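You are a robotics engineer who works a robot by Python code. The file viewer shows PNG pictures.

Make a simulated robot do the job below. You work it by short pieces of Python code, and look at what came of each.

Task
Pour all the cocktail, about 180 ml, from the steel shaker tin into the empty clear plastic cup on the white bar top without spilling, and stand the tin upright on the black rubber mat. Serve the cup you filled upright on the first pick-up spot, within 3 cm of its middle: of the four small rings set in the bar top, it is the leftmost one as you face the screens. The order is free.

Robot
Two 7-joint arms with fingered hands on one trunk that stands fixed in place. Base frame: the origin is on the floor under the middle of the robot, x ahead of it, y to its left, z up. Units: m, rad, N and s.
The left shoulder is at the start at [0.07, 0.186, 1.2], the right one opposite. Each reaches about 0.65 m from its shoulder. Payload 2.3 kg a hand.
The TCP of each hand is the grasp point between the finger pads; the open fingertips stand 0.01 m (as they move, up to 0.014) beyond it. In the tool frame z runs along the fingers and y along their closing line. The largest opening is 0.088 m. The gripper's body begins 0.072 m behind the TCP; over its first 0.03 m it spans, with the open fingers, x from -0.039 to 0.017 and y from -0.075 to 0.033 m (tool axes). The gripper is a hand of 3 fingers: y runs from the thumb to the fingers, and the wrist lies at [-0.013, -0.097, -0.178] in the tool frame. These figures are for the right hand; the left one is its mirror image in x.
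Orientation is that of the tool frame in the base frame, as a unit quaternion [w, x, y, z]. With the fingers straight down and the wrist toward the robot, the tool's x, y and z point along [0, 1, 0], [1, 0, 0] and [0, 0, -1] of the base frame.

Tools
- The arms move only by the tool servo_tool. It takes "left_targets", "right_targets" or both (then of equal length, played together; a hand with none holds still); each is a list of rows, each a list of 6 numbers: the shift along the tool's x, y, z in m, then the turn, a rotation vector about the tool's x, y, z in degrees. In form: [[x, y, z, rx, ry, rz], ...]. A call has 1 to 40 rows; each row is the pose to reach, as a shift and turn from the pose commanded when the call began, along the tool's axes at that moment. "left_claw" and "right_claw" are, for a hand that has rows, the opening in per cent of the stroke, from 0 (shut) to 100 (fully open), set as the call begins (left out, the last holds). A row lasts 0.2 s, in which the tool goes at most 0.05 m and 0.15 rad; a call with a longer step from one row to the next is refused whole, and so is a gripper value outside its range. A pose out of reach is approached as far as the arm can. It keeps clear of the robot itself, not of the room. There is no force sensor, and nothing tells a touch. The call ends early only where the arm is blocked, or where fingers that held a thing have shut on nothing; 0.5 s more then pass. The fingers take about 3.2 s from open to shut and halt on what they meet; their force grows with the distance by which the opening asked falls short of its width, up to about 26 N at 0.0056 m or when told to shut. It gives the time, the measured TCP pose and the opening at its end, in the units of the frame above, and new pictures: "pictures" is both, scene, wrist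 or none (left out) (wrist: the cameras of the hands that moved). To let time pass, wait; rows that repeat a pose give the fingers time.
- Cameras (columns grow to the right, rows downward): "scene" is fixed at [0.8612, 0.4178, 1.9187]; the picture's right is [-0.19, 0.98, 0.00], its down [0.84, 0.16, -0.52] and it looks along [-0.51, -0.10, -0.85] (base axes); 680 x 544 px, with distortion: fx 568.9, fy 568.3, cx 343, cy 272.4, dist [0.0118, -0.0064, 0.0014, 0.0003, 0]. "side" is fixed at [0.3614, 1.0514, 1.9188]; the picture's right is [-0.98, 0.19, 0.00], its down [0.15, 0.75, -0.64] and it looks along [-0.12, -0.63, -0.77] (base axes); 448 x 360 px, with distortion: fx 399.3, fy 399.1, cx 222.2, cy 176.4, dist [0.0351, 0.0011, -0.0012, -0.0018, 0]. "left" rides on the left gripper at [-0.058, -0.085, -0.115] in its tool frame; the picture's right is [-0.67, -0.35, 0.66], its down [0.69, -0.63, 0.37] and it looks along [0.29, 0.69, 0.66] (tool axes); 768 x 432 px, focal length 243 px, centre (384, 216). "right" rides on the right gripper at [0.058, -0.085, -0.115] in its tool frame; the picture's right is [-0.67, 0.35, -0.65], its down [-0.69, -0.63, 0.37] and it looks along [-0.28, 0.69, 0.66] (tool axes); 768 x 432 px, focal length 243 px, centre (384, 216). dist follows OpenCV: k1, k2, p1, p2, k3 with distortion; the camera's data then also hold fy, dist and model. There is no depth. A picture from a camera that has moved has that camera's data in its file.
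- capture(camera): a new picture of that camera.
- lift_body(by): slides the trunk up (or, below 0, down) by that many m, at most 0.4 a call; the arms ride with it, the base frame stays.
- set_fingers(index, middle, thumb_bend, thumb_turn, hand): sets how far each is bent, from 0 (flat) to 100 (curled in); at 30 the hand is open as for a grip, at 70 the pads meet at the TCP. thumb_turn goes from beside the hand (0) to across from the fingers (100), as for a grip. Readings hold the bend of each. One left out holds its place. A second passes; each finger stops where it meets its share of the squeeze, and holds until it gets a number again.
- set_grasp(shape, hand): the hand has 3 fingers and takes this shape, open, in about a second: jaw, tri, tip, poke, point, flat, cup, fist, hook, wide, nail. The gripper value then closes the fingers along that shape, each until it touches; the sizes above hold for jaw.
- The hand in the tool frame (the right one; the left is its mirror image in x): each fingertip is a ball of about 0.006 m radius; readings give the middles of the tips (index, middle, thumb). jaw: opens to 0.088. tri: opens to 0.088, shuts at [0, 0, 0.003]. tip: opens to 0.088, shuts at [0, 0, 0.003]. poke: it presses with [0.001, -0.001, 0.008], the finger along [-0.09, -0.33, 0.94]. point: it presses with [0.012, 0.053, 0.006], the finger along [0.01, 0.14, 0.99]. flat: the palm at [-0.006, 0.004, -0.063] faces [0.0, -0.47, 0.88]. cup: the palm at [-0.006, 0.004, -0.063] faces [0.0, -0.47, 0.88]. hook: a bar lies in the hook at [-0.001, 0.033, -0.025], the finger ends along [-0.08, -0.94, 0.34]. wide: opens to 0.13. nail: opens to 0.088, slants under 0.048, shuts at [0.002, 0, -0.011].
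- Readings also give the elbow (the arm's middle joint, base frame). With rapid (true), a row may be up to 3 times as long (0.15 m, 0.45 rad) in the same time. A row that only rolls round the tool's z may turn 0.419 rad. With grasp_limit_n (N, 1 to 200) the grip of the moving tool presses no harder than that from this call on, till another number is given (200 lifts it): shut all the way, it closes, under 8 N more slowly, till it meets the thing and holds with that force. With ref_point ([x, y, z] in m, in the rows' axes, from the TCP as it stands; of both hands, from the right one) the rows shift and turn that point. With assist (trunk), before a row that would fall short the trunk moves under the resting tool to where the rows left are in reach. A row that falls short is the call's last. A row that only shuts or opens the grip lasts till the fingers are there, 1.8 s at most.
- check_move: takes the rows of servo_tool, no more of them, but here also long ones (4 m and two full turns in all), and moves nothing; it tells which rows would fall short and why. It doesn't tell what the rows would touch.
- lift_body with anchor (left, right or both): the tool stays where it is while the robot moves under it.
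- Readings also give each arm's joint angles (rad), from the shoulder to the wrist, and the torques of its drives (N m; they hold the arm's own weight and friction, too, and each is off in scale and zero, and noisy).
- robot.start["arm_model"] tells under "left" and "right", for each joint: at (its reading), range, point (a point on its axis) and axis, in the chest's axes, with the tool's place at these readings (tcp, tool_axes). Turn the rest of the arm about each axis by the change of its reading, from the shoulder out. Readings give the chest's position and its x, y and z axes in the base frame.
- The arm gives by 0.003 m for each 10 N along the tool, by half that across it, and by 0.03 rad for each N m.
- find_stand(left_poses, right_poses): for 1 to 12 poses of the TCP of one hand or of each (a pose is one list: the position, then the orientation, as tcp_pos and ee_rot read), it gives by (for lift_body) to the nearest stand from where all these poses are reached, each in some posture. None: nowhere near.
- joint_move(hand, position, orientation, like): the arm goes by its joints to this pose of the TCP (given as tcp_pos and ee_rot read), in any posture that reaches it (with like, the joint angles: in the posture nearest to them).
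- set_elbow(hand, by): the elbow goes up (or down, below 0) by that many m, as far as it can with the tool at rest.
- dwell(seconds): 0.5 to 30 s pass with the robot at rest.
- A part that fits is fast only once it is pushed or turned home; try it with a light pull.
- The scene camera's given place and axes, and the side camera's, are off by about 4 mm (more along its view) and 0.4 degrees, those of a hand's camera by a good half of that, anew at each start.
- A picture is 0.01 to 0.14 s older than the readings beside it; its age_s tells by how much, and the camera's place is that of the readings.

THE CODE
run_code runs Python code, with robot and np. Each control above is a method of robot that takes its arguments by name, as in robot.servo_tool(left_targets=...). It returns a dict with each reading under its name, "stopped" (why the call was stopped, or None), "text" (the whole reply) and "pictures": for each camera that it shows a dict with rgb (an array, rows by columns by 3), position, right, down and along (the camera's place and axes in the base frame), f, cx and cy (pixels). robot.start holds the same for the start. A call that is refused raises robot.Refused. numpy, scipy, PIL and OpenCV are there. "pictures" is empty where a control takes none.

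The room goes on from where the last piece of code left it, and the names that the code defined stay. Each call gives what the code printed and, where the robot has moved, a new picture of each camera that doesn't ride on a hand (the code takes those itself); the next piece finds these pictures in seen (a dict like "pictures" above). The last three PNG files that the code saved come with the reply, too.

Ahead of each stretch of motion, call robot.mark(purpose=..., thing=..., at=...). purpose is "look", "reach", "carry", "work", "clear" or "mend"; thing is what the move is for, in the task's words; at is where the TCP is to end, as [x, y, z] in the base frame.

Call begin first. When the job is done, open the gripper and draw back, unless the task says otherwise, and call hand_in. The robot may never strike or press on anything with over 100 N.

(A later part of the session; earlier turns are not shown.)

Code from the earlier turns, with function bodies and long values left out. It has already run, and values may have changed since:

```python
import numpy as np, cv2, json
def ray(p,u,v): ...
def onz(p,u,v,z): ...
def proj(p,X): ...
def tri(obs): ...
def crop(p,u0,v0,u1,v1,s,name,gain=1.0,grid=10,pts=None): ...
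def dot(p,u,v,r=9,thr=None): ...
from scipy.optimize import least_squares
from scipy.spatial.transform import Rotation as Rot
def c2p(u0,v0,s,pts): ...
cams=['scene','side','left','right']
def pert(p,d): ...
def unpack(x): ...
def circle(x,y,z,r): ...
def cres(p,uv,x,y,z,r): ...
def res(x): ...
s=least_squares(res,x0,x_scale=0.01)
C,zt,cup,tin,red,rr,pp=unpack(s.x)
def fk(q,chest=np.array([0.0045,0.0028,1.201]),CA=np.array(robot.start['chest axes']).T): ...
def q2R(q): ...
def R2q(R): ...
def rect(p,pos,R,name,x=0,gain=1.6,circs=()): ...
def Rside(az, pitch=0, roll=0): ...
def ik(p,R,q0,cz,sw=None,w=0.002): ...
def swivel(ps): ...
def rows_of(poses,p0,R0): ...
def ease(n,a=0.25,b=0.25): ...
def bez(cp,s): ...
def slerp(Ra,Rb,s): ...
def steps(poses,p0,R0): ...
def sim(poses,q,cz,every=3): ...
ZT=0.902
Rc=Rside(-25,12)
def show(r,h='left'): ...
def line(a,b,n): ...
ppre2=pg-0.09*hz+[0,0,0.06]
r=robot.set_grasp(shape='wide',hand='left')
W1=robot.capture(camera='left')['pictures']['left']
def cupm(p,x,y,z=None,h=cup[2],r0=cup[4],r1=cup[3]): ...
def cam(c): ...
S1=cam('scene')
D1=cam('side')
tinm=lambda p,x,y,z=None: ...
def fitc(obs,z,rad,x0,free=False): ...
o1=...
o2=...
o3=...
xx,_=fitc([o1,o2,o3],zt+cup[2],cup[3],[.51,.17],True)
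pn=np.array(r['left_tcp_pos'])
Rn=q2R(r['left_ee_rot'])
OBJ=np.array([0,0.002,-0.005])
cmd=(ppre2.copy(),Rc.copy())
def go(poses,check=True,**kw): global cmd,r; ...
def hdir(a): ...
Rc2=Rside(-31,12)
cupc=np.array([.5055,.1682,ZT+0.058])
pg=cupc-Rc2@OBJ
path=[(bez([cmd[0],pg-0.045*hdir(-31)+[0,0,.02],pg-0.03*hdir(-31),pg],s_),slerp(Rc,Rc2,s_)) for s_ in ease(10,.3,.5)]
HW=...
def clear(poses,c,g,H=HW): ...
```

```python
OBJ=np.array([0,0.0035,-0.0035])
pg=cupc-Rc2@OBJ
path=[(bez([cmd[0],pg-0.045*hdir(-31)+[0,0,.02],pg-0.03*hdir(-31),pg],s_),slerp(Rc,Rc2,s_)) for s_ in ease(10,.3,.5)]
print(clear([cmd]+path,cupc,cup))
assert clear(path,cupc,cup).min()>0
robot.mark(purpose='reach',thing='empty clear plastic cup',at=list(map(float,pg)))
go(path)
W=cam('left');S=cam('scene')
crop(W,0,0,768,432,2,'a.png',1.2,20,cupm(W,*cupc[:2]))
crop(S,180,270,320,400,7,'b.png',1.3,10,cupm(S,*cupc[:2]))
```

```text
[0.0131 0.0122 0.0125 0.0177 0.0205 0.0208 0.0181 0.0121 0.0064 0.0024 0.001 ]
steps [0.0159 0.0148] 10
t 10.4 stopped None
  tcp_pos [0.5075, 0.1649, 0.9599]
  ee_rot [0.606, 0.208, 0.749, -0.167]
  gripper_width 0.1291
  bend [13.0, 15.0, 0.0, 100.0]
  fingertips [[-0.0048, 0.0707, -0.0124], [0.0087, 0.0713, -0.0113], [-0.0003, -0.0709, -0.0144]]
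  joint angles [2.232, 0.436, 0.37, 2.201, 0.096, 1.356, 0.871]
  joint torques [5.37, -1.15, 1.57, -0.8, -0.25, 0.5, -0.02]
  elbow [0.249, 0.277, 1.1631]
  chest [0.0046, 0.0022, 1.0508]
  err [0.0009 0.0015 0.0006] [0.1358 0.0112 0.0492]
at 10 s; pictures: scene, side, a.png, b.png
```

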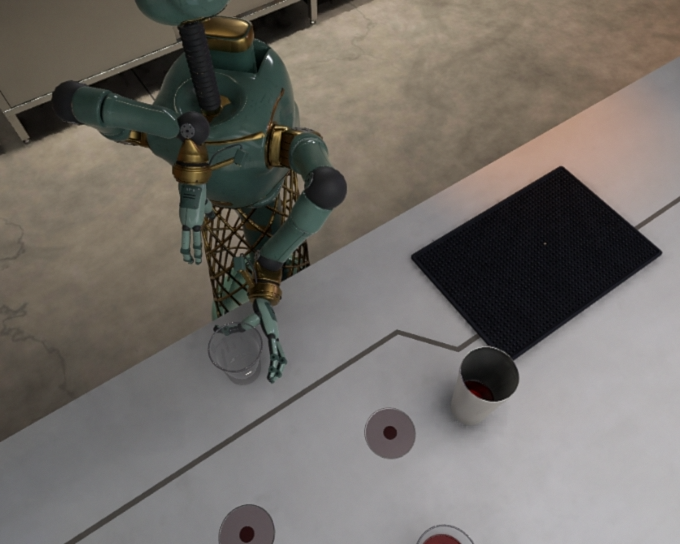

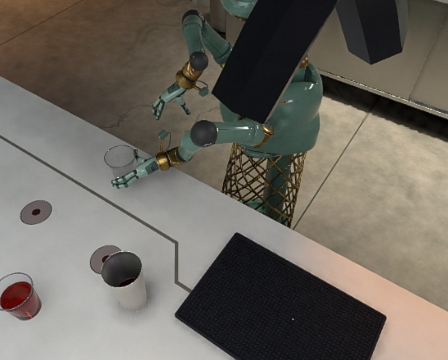

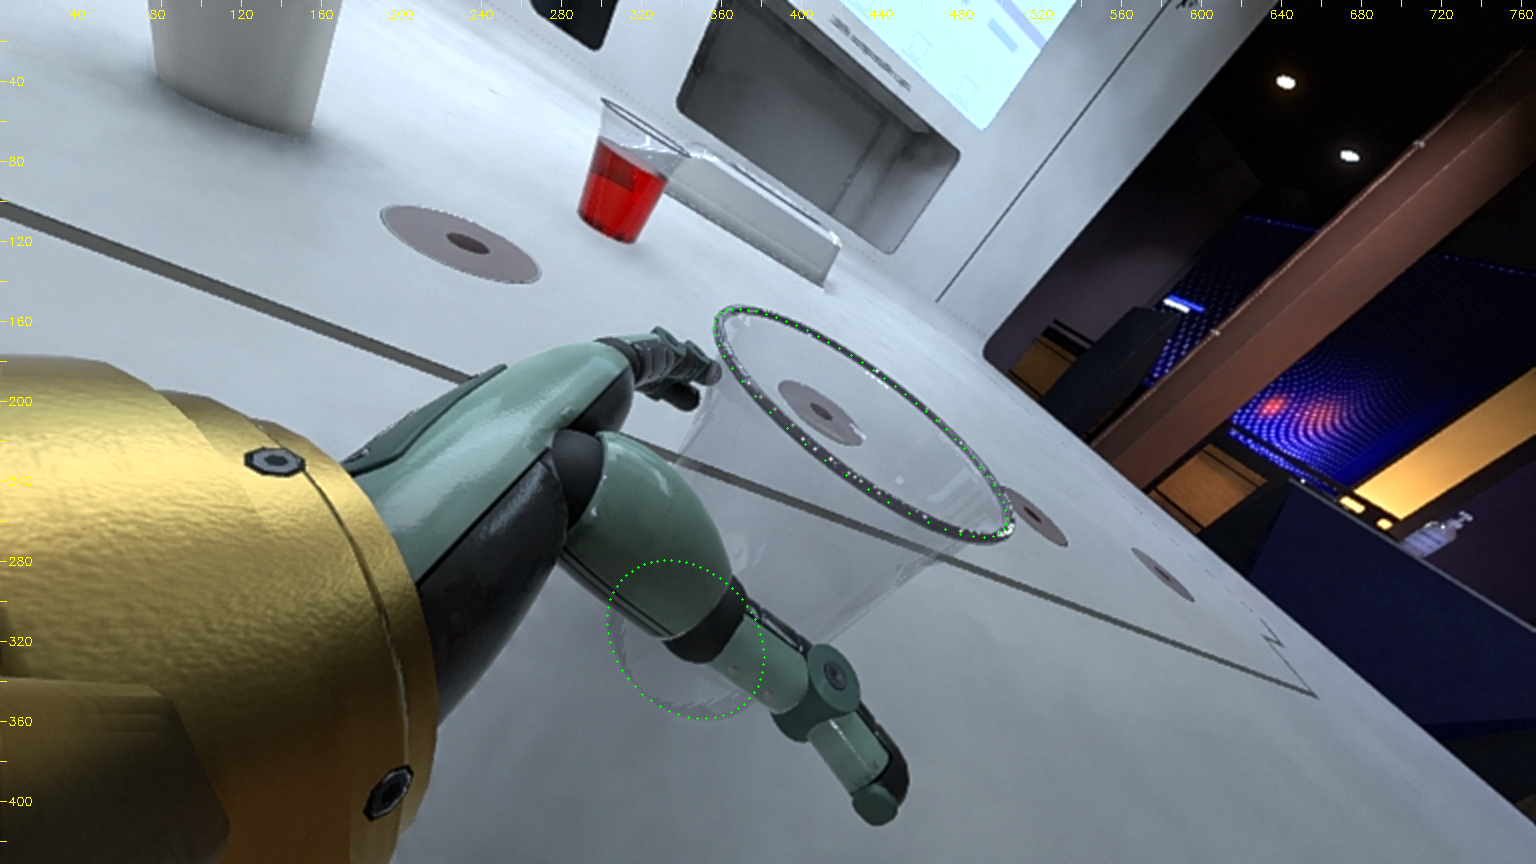

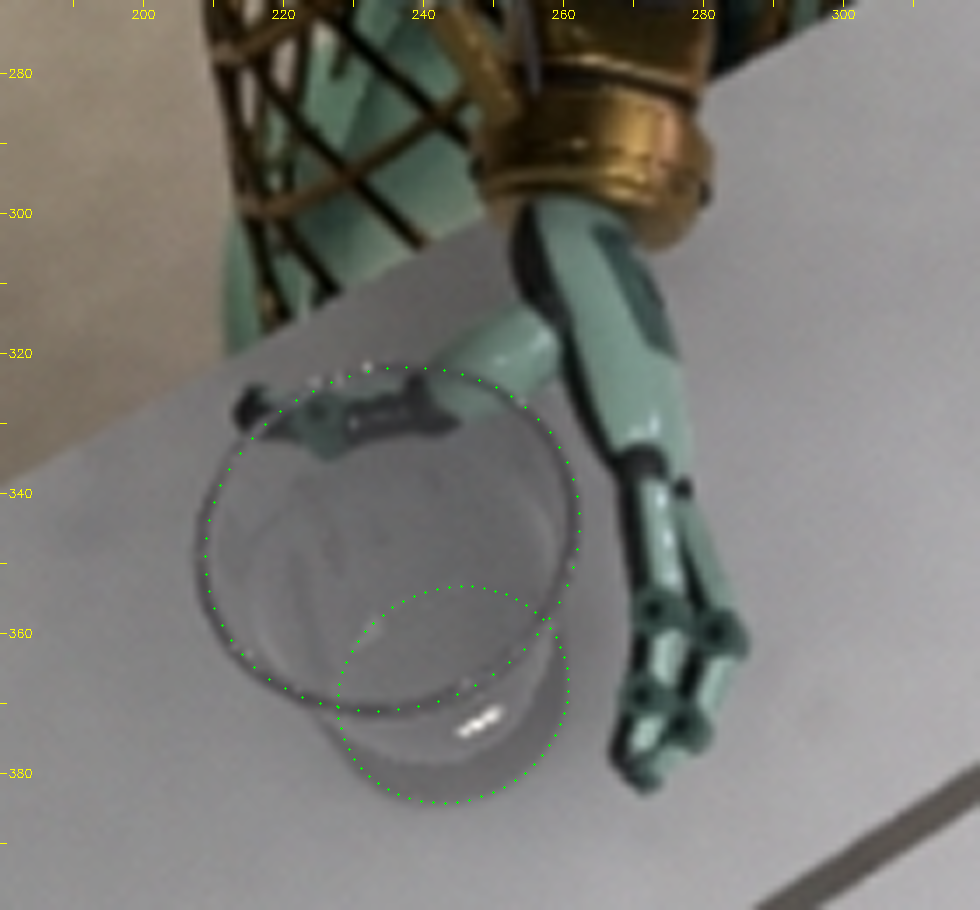

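```python
go([cmd,cmd],check=False,left_claw=0,grasp_limit_n=4)
W=cam('left');S=cam('scene')
crop(W,0,0,768,432,2,'a.png',1.2,20,cupm(W,*cupc[:2]))
crop(S,180,270,320,400,7,'b.png',1.3,10,cupm(S,*cupc[:2]))
print(r['text'])
```

```text
steps [0. 0.] 2
t 13.8 stopped None
  tcp_pos [0.5075, 0.1649, 0.9597]
  ee_rot [0.606, 0.208, 0.749, -0.167]
  gripper_width 0.0752
  bend [41.0, 42.0, 31.0, 97.0]
  fingertips [[-0.005, 0.0368, 0.0035], [0.0092, 0.0353, 0.0025], [-0.0007, -0.0492, 0.0019]]
  joint angles [2.231, 0.436, 0.37, 2.199, 0.096, 1.354, 0.871]
  joint torques [5.18, -0.79, 1.44, -0.83, -0.3, 0.45, 0.0]
  elbow [0.249, 0.277, 1.1631]
  chest [0.0045, 0.0022, 1.0508]
  err [0.0009 0.0015 0.0004] [0.1358 0.0112 0.0492]
time: 13.8
left_tcp_pos: [0.5075, 0.1649, 0.9597]
left_ee_rot: [0.606, 0.208, 0.749, -0.167]
left_gripper_width: 0.0752
left_shape: wide
left_bend: [41.0, 42.0, 31.0, 97.0]
left_fingertips: [[-0.005, 0.0368, 0.0035], [0.0092, 0.0353, 0.0025], [-0.0007, -0.0492, 0.0019]]
left_joint angles: [2.231, 0.436, 0.37, 2.199, 0.096, 1.354, 0.871]
left_joint torques: [5.18, -0.79, 1.44, -0.83, -0.3, 0.45, 0.0]
left_elbow: [0.249, 0.277, 1.1631]
right_tcp_pos: [0.3231, 0.0605, 1.0523]
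right_ee_rot: [-0.001, 0.707, 0.707, -0.002]
right_gripper_width: 0.0879
right_shape: jaw
right_bend: [30.0, 30.0, 30.0, 97.0]
right_fingertips: [[0.004, 0.0492, 0.0018], [-0.0089, 0.0496, 0.0026], [-0.0002, -0.0497, 0.0017]]
right_joint angles: [2.513, 0.016, 1.499, 1.667, 1.859, 1.48, -1.515]
right_joint torques: [3.49, 2.47, 1.91, -1.7, -0.4, 0.01, 0.07]
right_elbow: [0.2006, -0.1646, 1.2355]
left joints allow a turn about the tool's z of: [3.84, -3.84]
trunk travel left (down, up): [-0.608, 0.232]
chest position: [0.0045, 0.0022, 1.0508]
chest axes: [[1.0, 0.0, -0.0043], [0.0, 1.0, -0.0018], [0.0043, 0.0018, 1.0]]
at 14 s; pictures: scene, side, a.png, b.png
```

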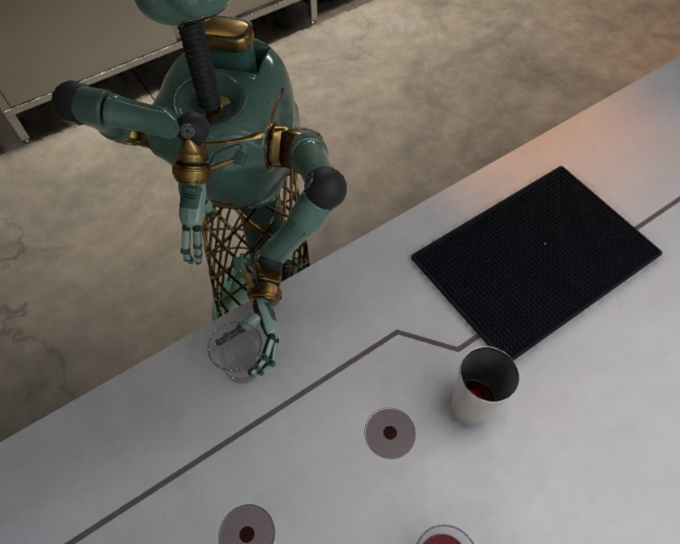

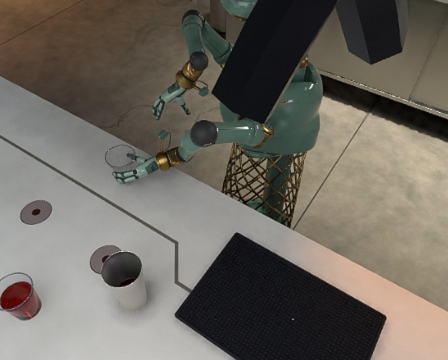

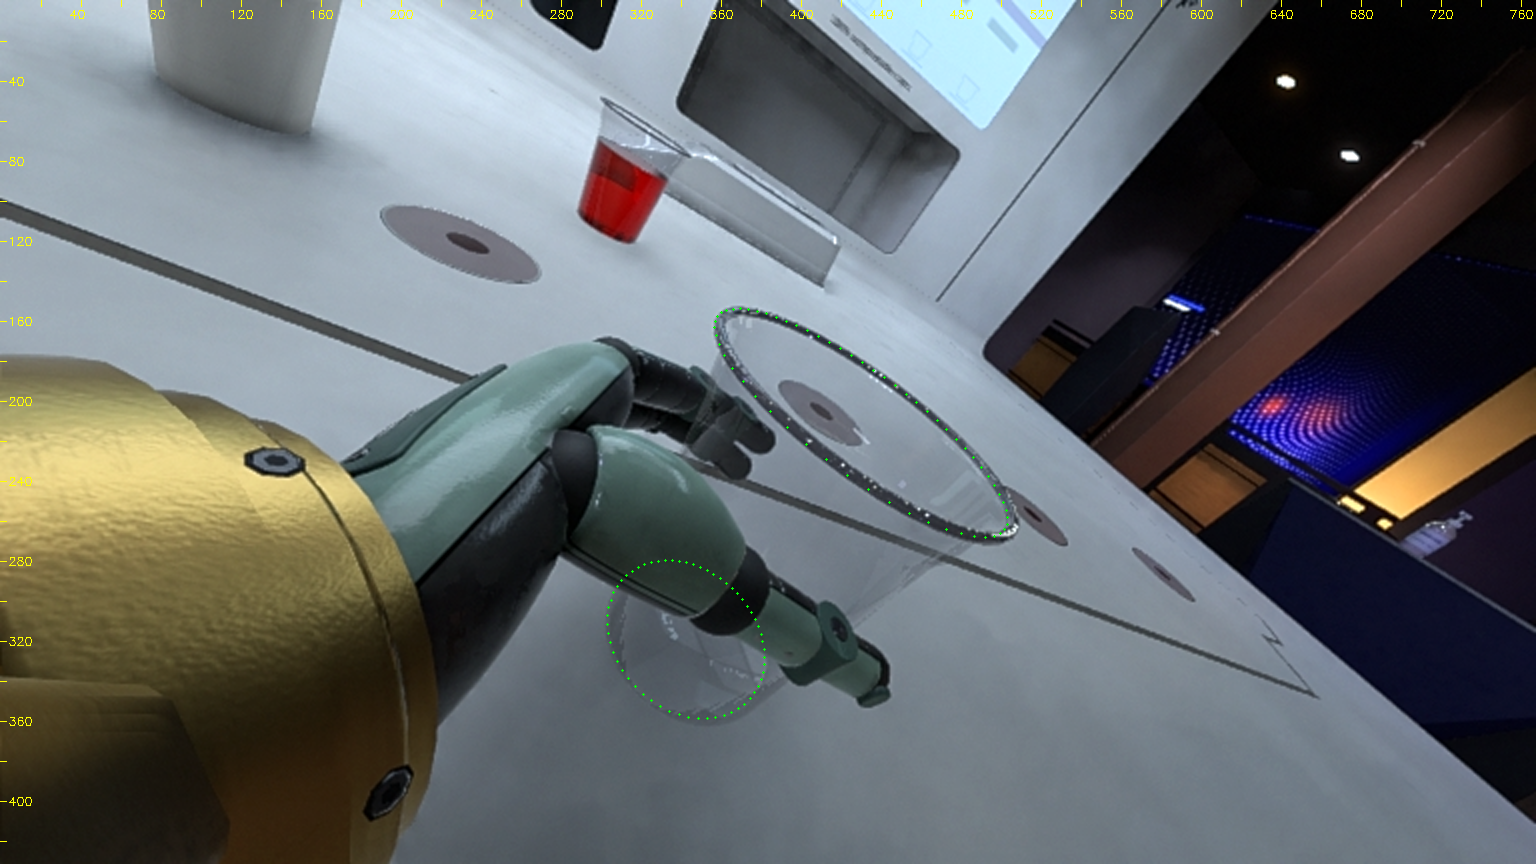

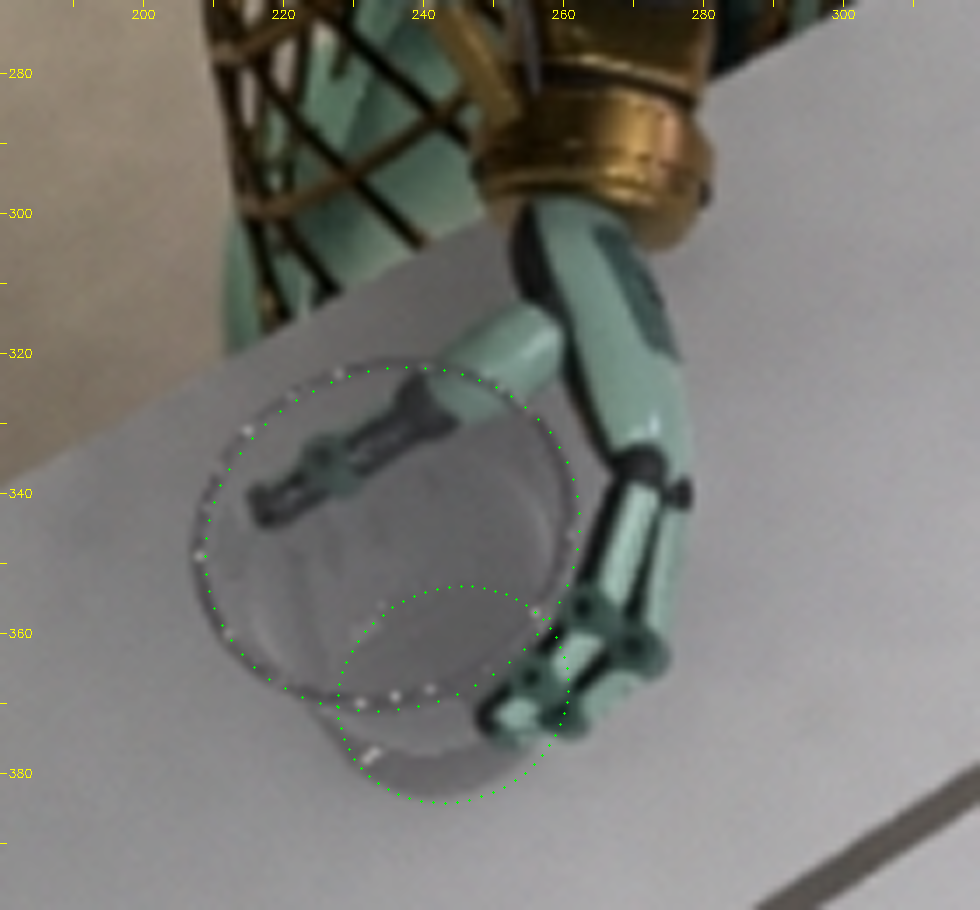

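```python
rr_=robot.capture(camera='left');W=rr_['pictures']['left'];print(rr_.keys())
pn=np.array(r['left_tcp_pos']);Rn=q2R(r['left_ee_rot'])
tips=pn+np.array(r['left_fingertips'])@Rn.T
print(tips,np.linalg.norm(tips[:,:2]-cupc[:2],axis=1))
crop(W,280,140,530,380,4,'a.png',1.7,20,proj(W,np.r_[tips,circle(*cupc[:2],.96,.038)[::12]]))
crop(cam('side'),90,130,170,200,12,'b.png',1.3)
```

```text
dict_keys(['stopped', 'text', 'taken', 'pictures'])
[[0.5303 0.1942 0.9639]
 [0.5261 0.1949 0.9502]
 [0.4839 0.1217 0.9599]] [0.0359 0.0337 0.0513]
at 14 s; pictures: a.png, b.png
```

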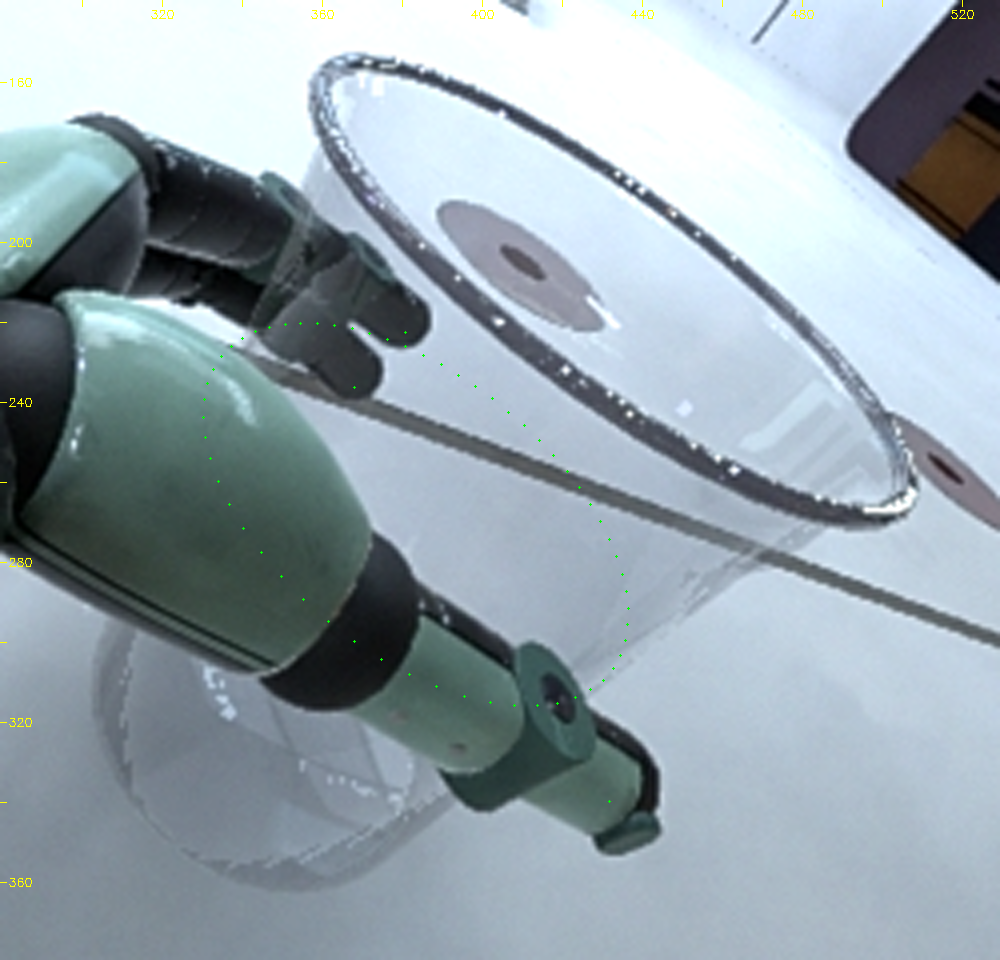

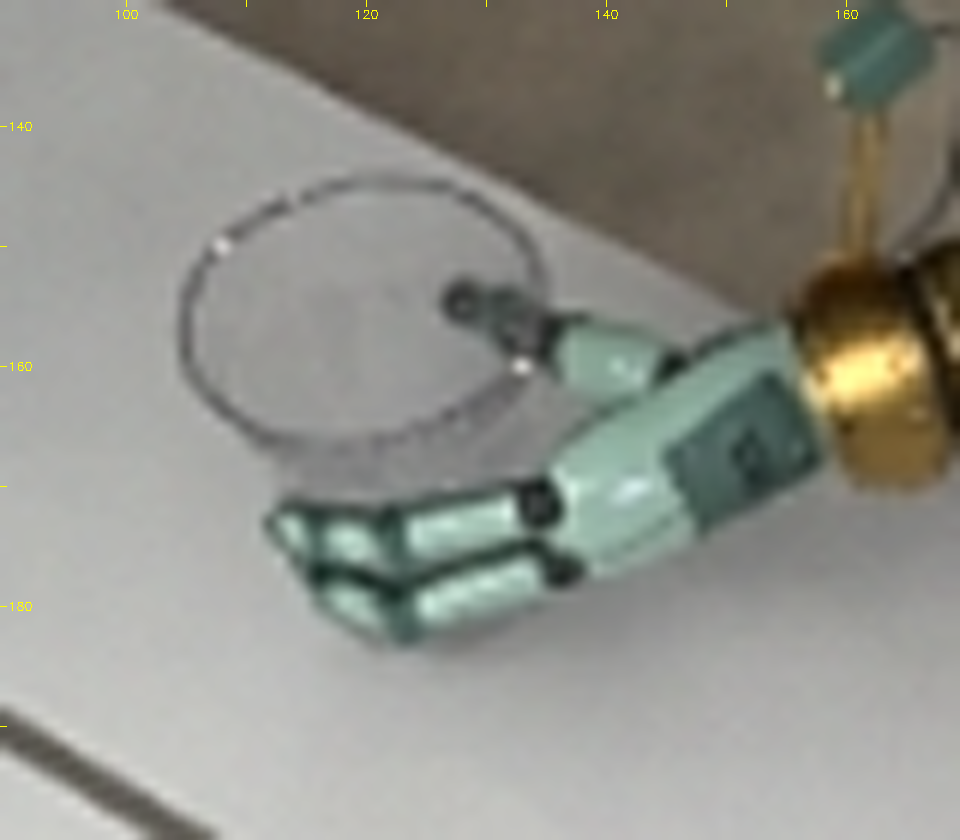

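```python
def ring3(c,n,rad,N=720):
    n=n/np.linalg.norm(n);a=np.cross(n,[1,0,0] if abs(n[0])<.9 else [0,1,0]);a/=np.linalg.norm(a);b=np.cross(n,a)
    t=np.linspace(0,2*np.pi,N,endpoint=False);return c+rad*(np.outer(np.cos(t),a)+np.outer(np.sin(t),b))
def d2curve(uv,cv):
    o=[]
    for q_ in np.array(uv):
        i=np.argmin(((cv-q_)**2).sum(1));t=cv[(i+1)%len(cv)]-cv[i-1];t/=np.linalg.norm(t);e=q_-cv[i];o.append(e[0]*t[1]-e[1]*t[0])
    return o
def fitpose(rims,bases,g,b0,n0=np.array([0,0,1.])):
    a=np.cross(n0,[1,0,0] if abs(n0[0])<.9 else [0,1,0]);a/=np.linalg.norm(a);b=np.cross(n0,a)
    def nn(x): n=n0+a*x[3]+b*x[4];return n/np.linalg.norm(n)
    def f(x):
        n=nn(x);o=[]
        for p,uv in rims:o+=d2curve(uv,proj(p,ring3(x[:3]+n*g[2],n,g[3])))
        for p,uv in bases:o+=d2curve(uv,proj(p,ring3(x[:3],n,g[4])))
        return o
    s_=least_squares(f,np.r_[b0,0,0],x_scale=[.01,.01,.01,.1,.1]);return s_.x[:3],nn(s_.x),np.sqrt(np.mean(s_.fun**2))
wr=c2p(280,140,4,[(360,62),(430,80),(520,122),(630,185),(735,260),(830,350),(895,440),(908,490),(860,515),(790,500),(700,458),(600,395),(500,320),(400,228),(335,145),(318,95)])
wb=c2p(280,140,4,[(93,690),(110,765),(165,840),(240,882),(300,891),(370,872)])
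sr=c2p(180,270,7,[(410,360),(500,388),(560,450),(578,520),(545,615),(465,682),(355,705),(265,675),(210,605),(198,545),(235,445),(320,378)])
b,n,e=fitpose([(W,wr),(S,sr)],[(W,wb)],cup,np.r_[cupc[:2],ZT]);print(b,n,e)
cupT=cmd[1].T@(b-cmd[0])   # base centre in commanded tool frame
ring=np.array([.5728,.4563])
Rring=Rside(3,12)
pr_=np.r_[ring,b[2]]-Rring@cupT
hov=pr_+[0,0,0.015]
path=[(bez([cmd[0],cmd[0]+[0,0,.06],hov+[-0.005,-0.07,.035],hov],s_),slerp(cmd[1],Rring,s_)) for s_ in ease(16,.3,.4)]
print(np.array([p for p,_ in path]))
robot.mark(purpose='carry',thing='empty clear plastic cup',at=list(map(float,pr_)))
go(path)
W=cam('left');S=cam('scene')
crop(W,280,140,530,380,4,'a.png',1.7,20,np.r_[wr,wb])
crop(S,330,330,530,480,6,'b.png',1.3,10,cupm(S,*ring,ZT+.015))
crop(W,0,0,768,432,2,'c.png',1.2,20,np.r_[cupm(W,*ring,ZT+.015),tinm(W,*tin[:2]),proj(W,circle(*ring,zt,rr)[::12])])
```

```text
[0.5036 0.1658 0.9026] [0.0135 0.0108 0.9999] 0.43940914560469435
[[0.5067 0.1636 0.9617]
 [0.5072 0.1653 0.9682]
 [0.509  0.1715 0.9771]
 [0.5128 0.1849 0.9862]
 [0.5186 0.2055 0.9937]
 [0.5258 0.2314 0.9988]
 [0.5338 0.2609 1.0017]
 [0.5422 0.2929 1.0024]
 [0.5506 0.326  1.0012]
 [0.5586 0.3588 0.9982]
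 [0.5654 0.3893 0.9937]
 [0.5706 0.4149 0.9883]
 [0.574  0.4341 0.9829]
 [0.5757 0.4468 0.9784]
 [0.5764 0.4538 0.9753]
 [0.5766 0.456  0.9743]]
steps [0.0342 0.0497] 16
t 17.4 stopped None
  tcp_pos [0.5782, 0.4564, 0.9747]
  ee_rot [0.629, -0.02, 0.777, 0.015]
  gripper_width 0.0728
  bend [44.0, 44.0, 33.0, 98.0]
  fingertips [[-0.0051, 0.0351, 0.003], [0.0091, 0.0341, 0.0043], [0.0, -0.0479, 0.0021]]
  joint angles [2.143, 0.702, 0.175, 1.356, 0.321, 0.833, 0.733]
  joint torques [5.36, -2.81, 1.33, -1.78, -0.21, 0.5, -0.03]
  elbow [0.2315, 0.3318, 1.1288]
  chest [0.0057, 0.0035, 1.051]
  err [0.0016 0.0004 0.0004] [-0.1069  0.0152 -0.1369]
at 17 s; pictures: scene, side, a.png, b.png, c.png
```

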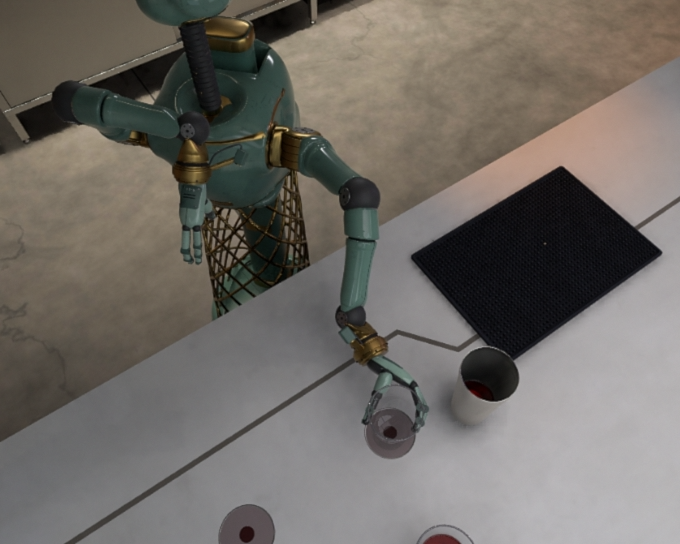

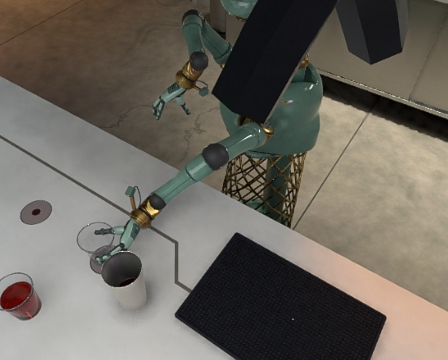

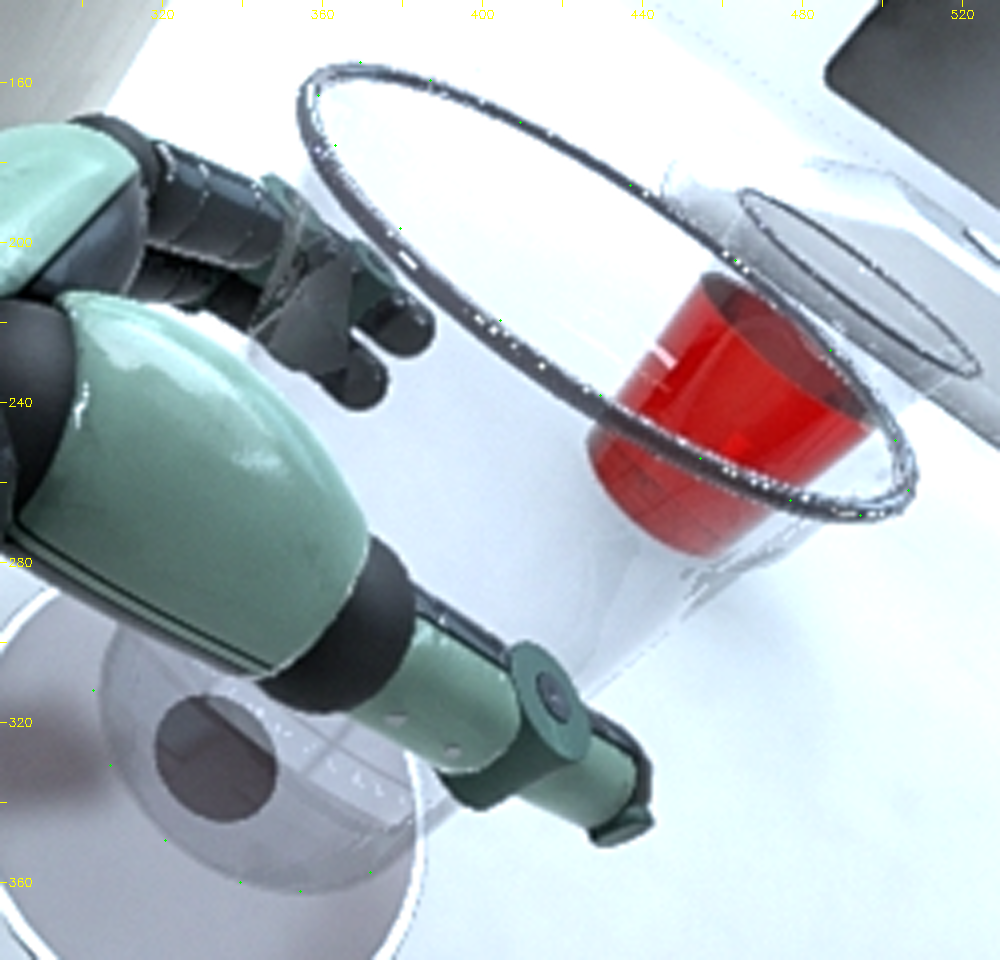

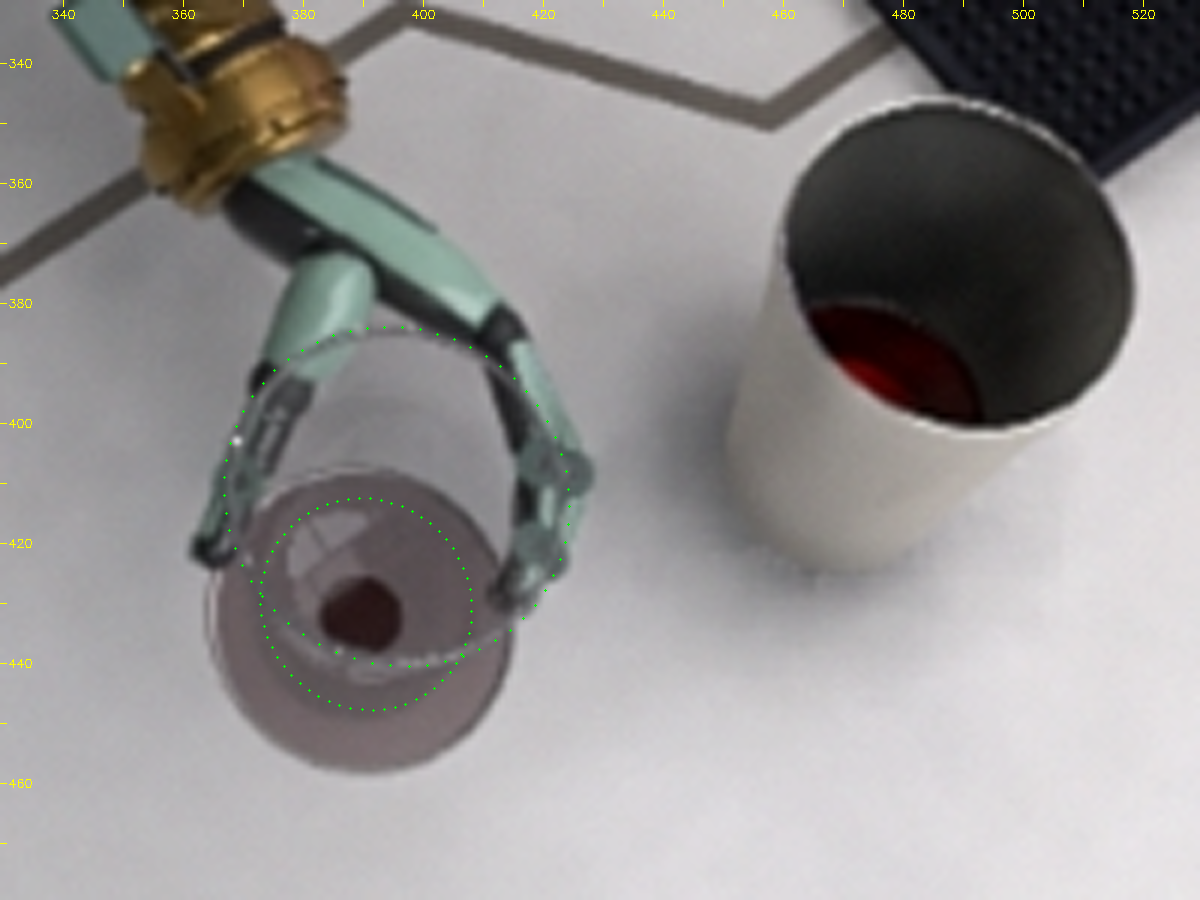

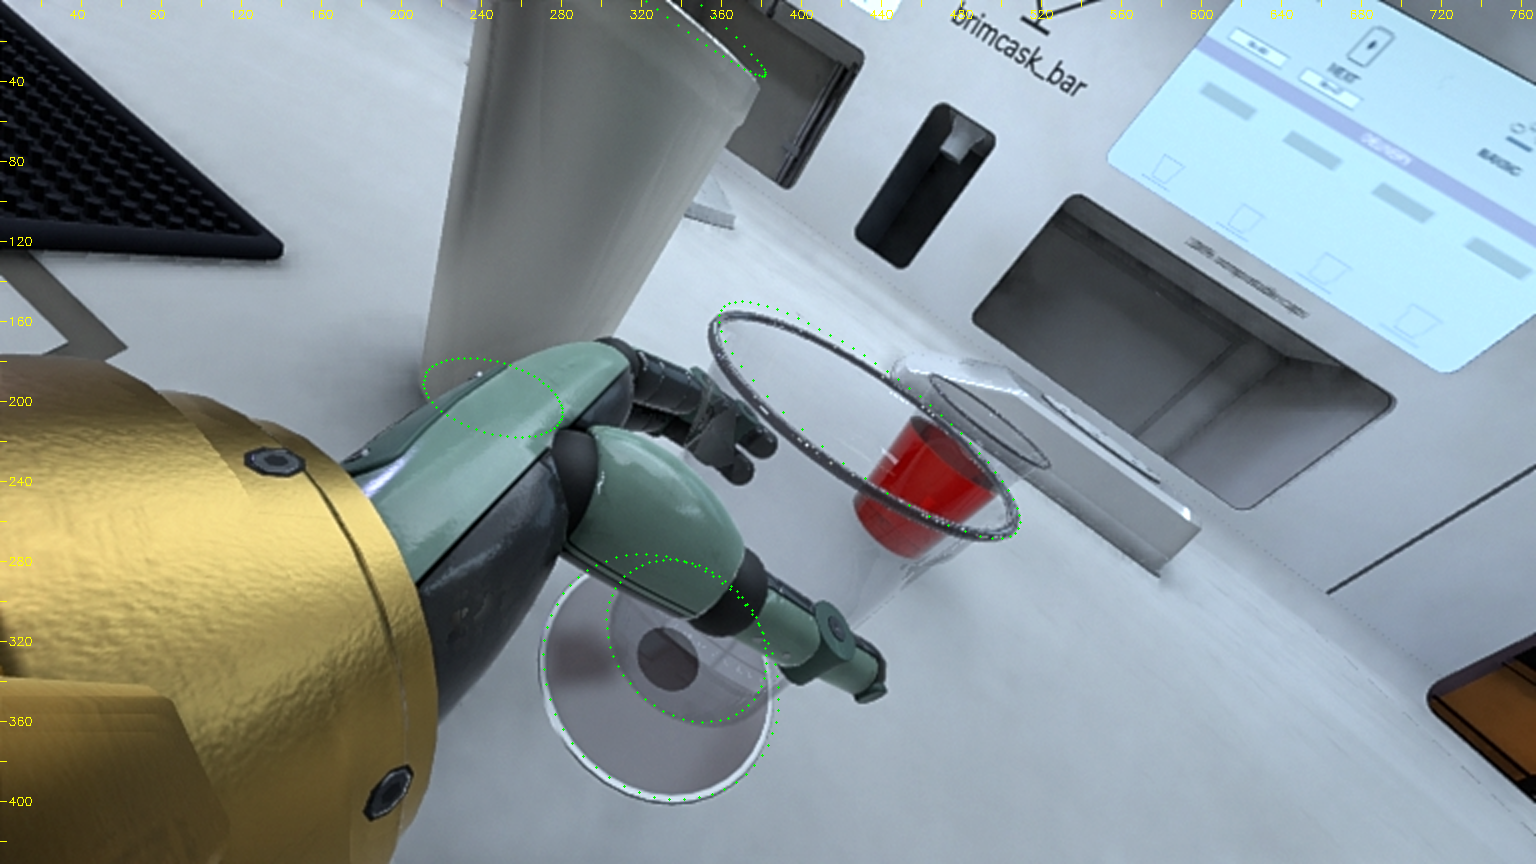

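```python
print('ring by wrist cam',onz(W,*c2p(280,140,4,[(217,758)])[0],ZT+.001))
tgt=pr_+[-0.001,0,-0.0003]
path=[(cmd[0]+(tgt-cmd[0])*s_,Rring) for s_ in ease(4,.3,.6)]
go(path)
Wa=cam('left')
robot.mark(purpose='clear',thing='clear plastic cup',at=list(map(float,tgt)))
go([cmd],check=False,left_claw=85)
W=cam('left');S=cam('scene')
crop(W,280,140,530,380,4,'a.png',1.3,20,cupm(W,*ring))
crop(S,330,330,530,480,6,'b.png',1.3,10,cupm(S,*ring))
crop(W,0,0,400,240,4,'c.png',1.3,20,np.r_[tinm(W,*tin[:2])])
```

```text
ring by wrist cam [0.5698 0.4537 0.903 ]
steps [0.0057 0.    ] 4
t 18.6 stopped None
  tcp_pos [0.5749, 0.4564, 0.9604]
  ee_rot [0.63, -0.02, 0.777, 0.016]
  gripper_width 0.0727
  bend [44.0, 44.0, 34.0, 97.0]
  fingertips [[-0.0051, 0.0351, 0.003], [0.0091, 0.0341, 0.0043], [0.0, -0.0479, 0.0021]]
  joint angles [2.087, 0.705, 0.19, 1.337, 0.286, 0.848, 0.773]
  joint torques [4.34, -1.13, 0.85, -1.43, 0.0, 0.11, 0.0]
  elbow [0.2365, 0.3341, 1.1155]
  chest [0.0037, 0.0021, 1.0493]
  err [-0.0007  0.0004  0.0014] [-0.0156 -0.0714 -0.0666]
steps [0. 0.] 1
t 20.2 stopped None
  tcp_pos [0.5764, 0.4575, 0.9584]
  ee_rot [0.629, -0.02, 0.777, 0.015]
  gripper_width 0.1106
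  bend [23.0, 22.0, 0.0, 100.0]
  fingertips [[-0.0047, 0.0609, -0.0057], [0.0092, 0.062, -0.0034], [0.0007, -0.0614, -0.005]]
  joint angles [2.087, 0.705, 0.19, 1.34, 0.288, 0.85, 0.773]
  joint torques [6.04, -2.11, 1.22, -1.72, -0.3, 0.45, 0.0]
  elbow [0.2365, 0.3341, 1.1155]
  chest [0.0062, 0.0044, 1.0505]
  err [ 0.0008  0.0015 -0.0006] [-0.1069  0.0152 -0.1369]
at 20 s; pictures: scene, side, a.png, b.png, c.png
```

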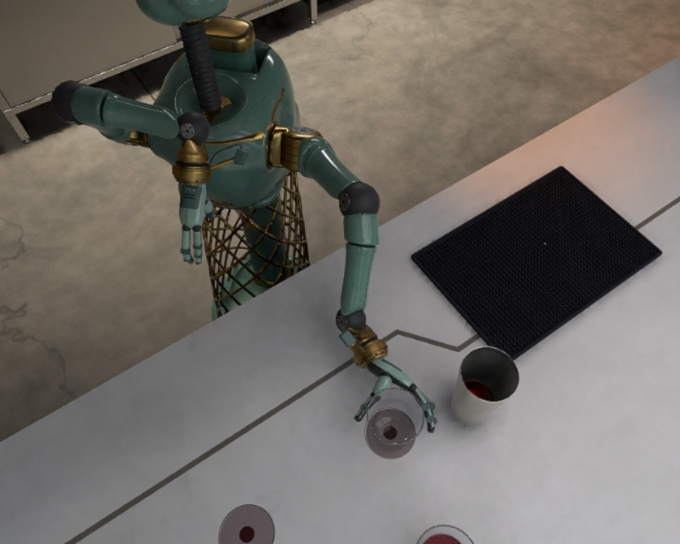

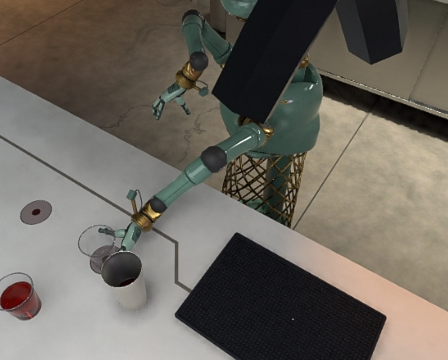

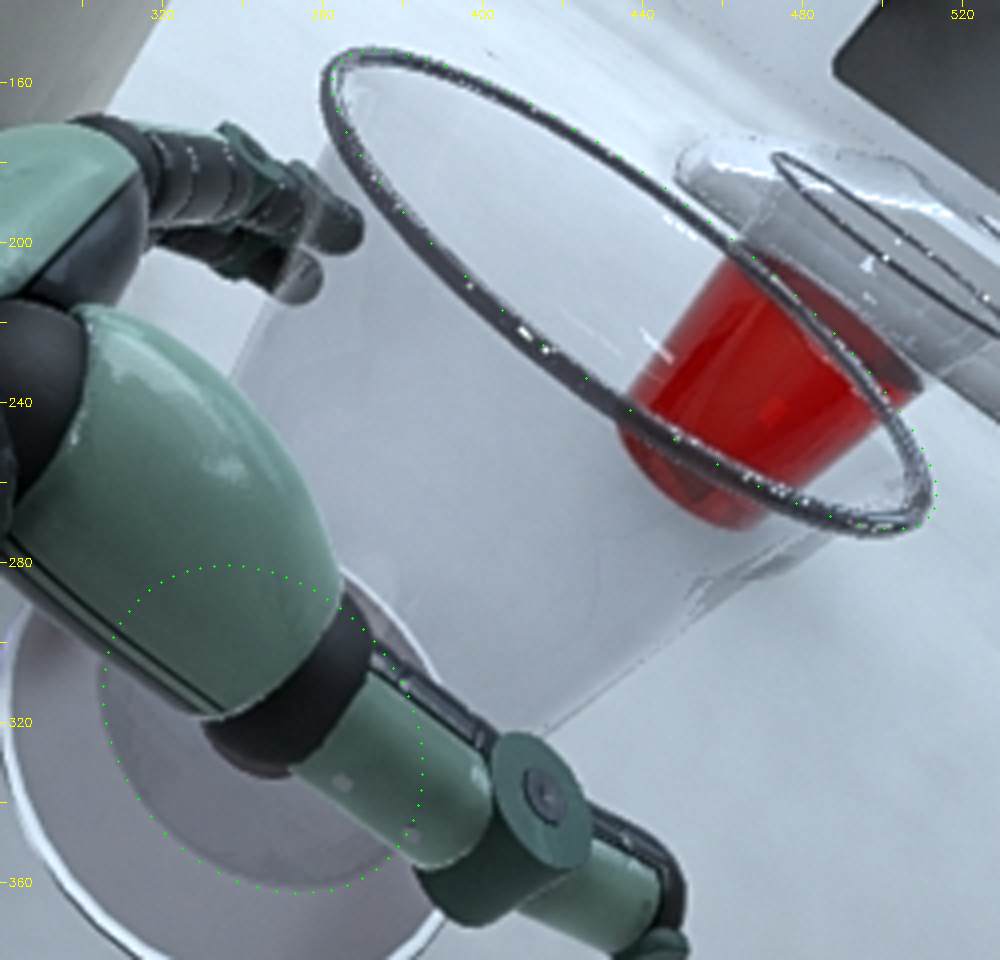

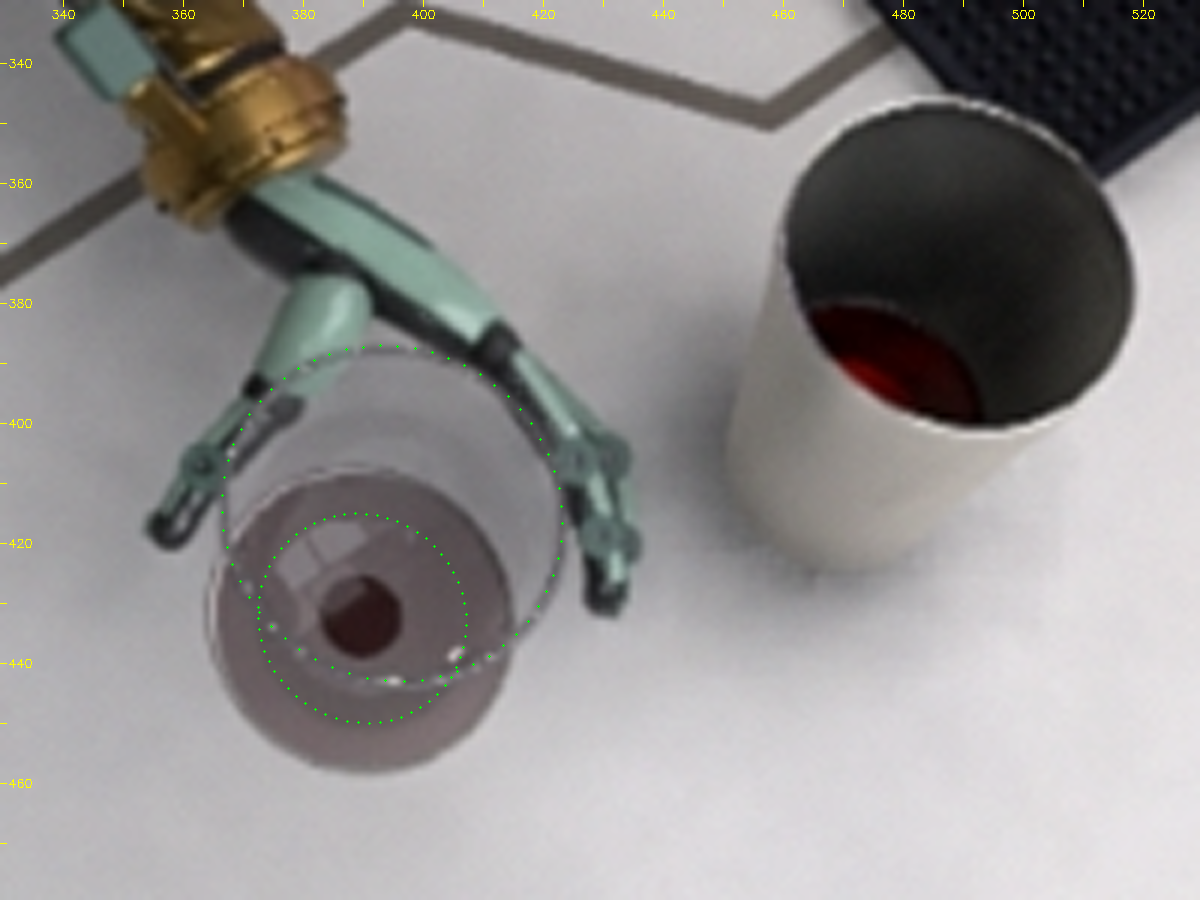

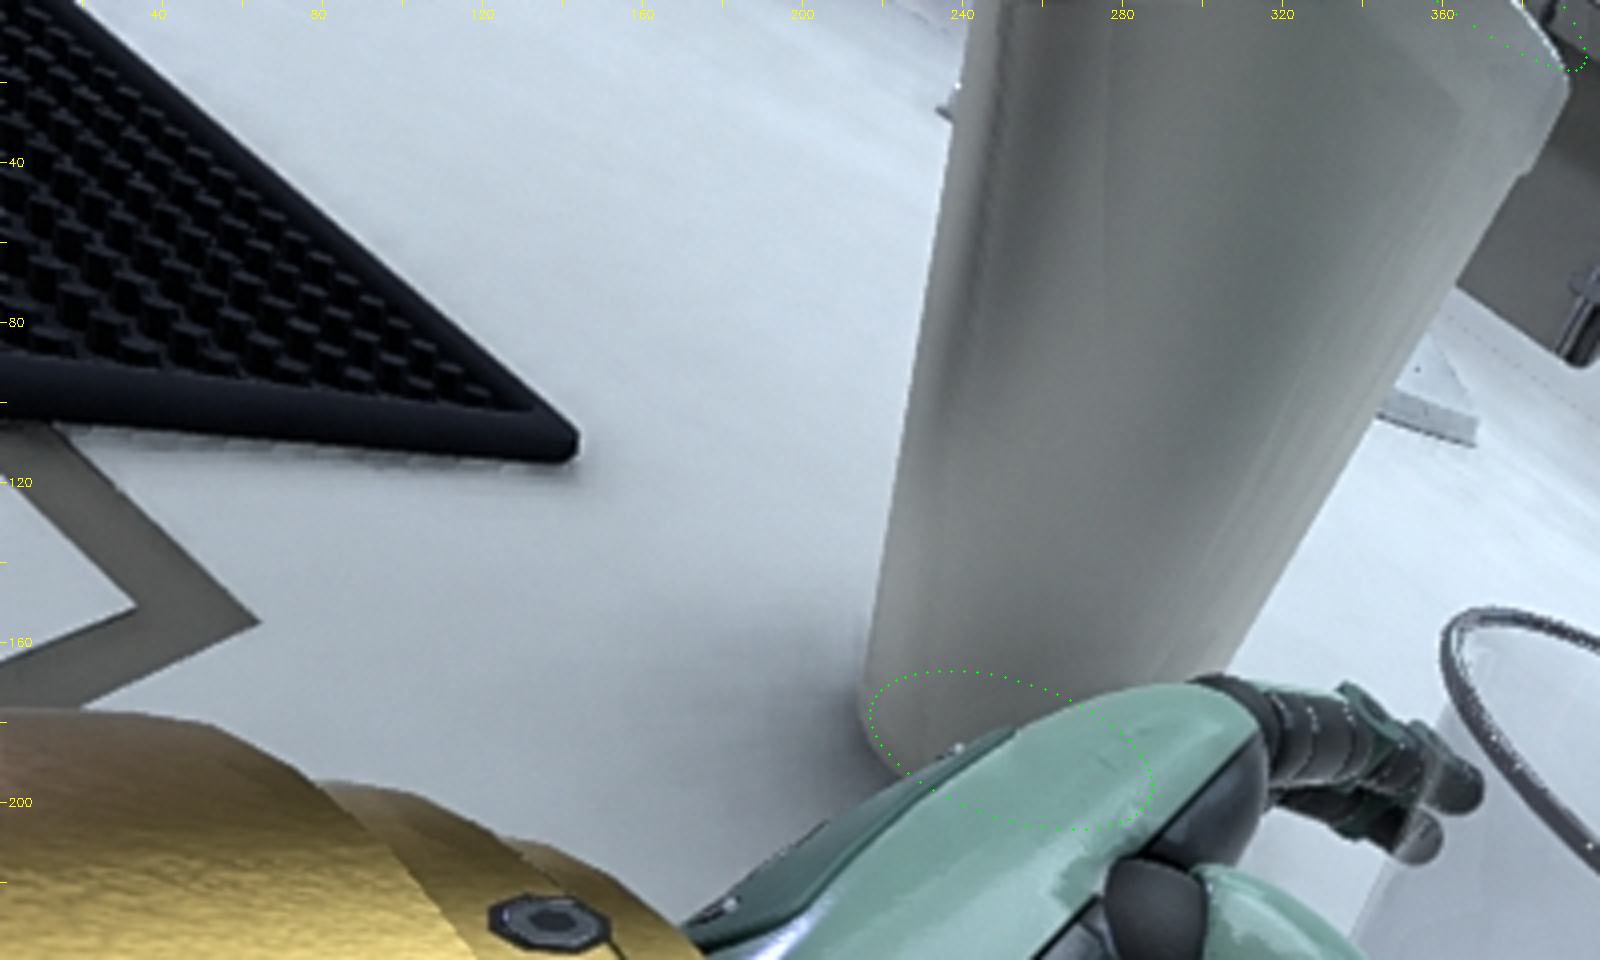

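```python
OBJt=np.array([0,0.002,-0.0085])
Rt=Rside(13,4,2);tinc=np.array([.501,.589,ZT+0.070]);pt=tinc-Rt@OBJt
ptp=pt-0.06*hdir(13)
path=[(bez([cmd[0],cmd[0]-0.15*hdir(3),ptp-0.07*hdir(13)+[0,-0.01,0.005],ptp],s_),slerp(cmd[1],Rt,s_**2*(3-2*s_))) for s_ in ease(15,.4,.3)]
HW=np.array([[0.002,-.0708,-.0121,.006],[0,-.061,-.005,.006],[0,-.052,-.021,.008],[0,-.032,-.04,.009],[-.003,-.026,-.056,.012],[-.005,.071,-.011,.007],[.009,.062,-.003,.007],[.009,.07,-.028,.008],[.012,.06,-.045,.008],[-.008,.048,-.035,.008],[-.008,.036,-.05,.008],[-.01,.025,-.063,.009]])
print(np.array([p for p,_ in path]));c1=clear(path,ring,cup,HW);c2=clear(path,tinc,tin,HW);print(c1,c2)
assert c1[1:].min()>0 and c2.min()>0.008
robot.mark(purpose='reach',thing='steel shaker tin',at=list(map(float,pt)))
go(path,left_claw=100)
W=cam('left');S=cam('scene')
crop(S,330,300,530,480,6,'b.png',1.3,10,cupm(S,*ring))
def cone(p,x,y): return proj(p,np.concatenate([circle(x,y,ZT+h,tin[4]+(tin[3]-tin[4])*h/.175)[::12] for h in (0,.07,.12,.175)]))
crop(W,0,0,768,432,2,'c.png',1.2,20,np.r_[cone(W,*tinc[:2]),cupm(W,*ring)])
```

```text
[[0.5704 0.4558 0.959 ]
 [0.5557 0.4556 0.9591]
 [0.5339 0.4567 0.9595]
 [0.5083 0.4606 0.9603]
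 [0.4825 0.4681 0.9617]
 [0.4597 0.4789 0.9635]
 [0.4419 0.492  0.9655]
 [0.4293 0.5065 0.9675]
 [0.4219 0.5217 0.9693]
 [0.4197 0.5367 0.9709]
 [0.4228 0.5507 0.9719]
 [0.4305 0.5622 0.9722]
 [0.4402 0.5701 0.972 ]
 [0.4482 0.5742 0.9716]
 [0.4512 0.5755 0.9713]]
[0.0033 0.0152 0.0276 0.0412 0.0574 0.0726 0.085  0.0939 0.0993 0.1013 0.0996 0.0947 0.0882 0.0827 0.0805] [0.0315 0.0257 0.0211 0.0157 0.0182 0.0277 0.0373 0.0451 0.0511 0.0544 0.0543 0.0508 0.0455 0.0408 0.0389]
steps [0.0268 0.0297] 15
t 24.3 stopped None
  tcp_pos [0.4526, 0.5743, 0.9714]
  ee_rot [0.675, -0.07, 0.729, 0.088]
  gripper_width 0.1297
  bend [13.0, 15.0, 0.0, 100.0]
  fingertips [[-0.0051, 0.0694, -0.012], [0.0096, 0.0712, -0.0115], [-0.0002, -0.0712, -0.0131]]
  joint angles [2.454, 1.033, -0.251, 1.541, -0.08, 1.0, 1.035]
  joint torques [4.03, -5.18, 1.28, -1.43, -0.21, 0.47, -0.02]
  elbow [0.1582, 0.3872, 1.124]
  chest [0.0041, 0.0036, 1.0503]
  err [ 0.0014 -0.0012  0.0001] [-0.0971  0.1684 -0.0833]
at 24 s; pictures: scene, side, b.png, c.png
```

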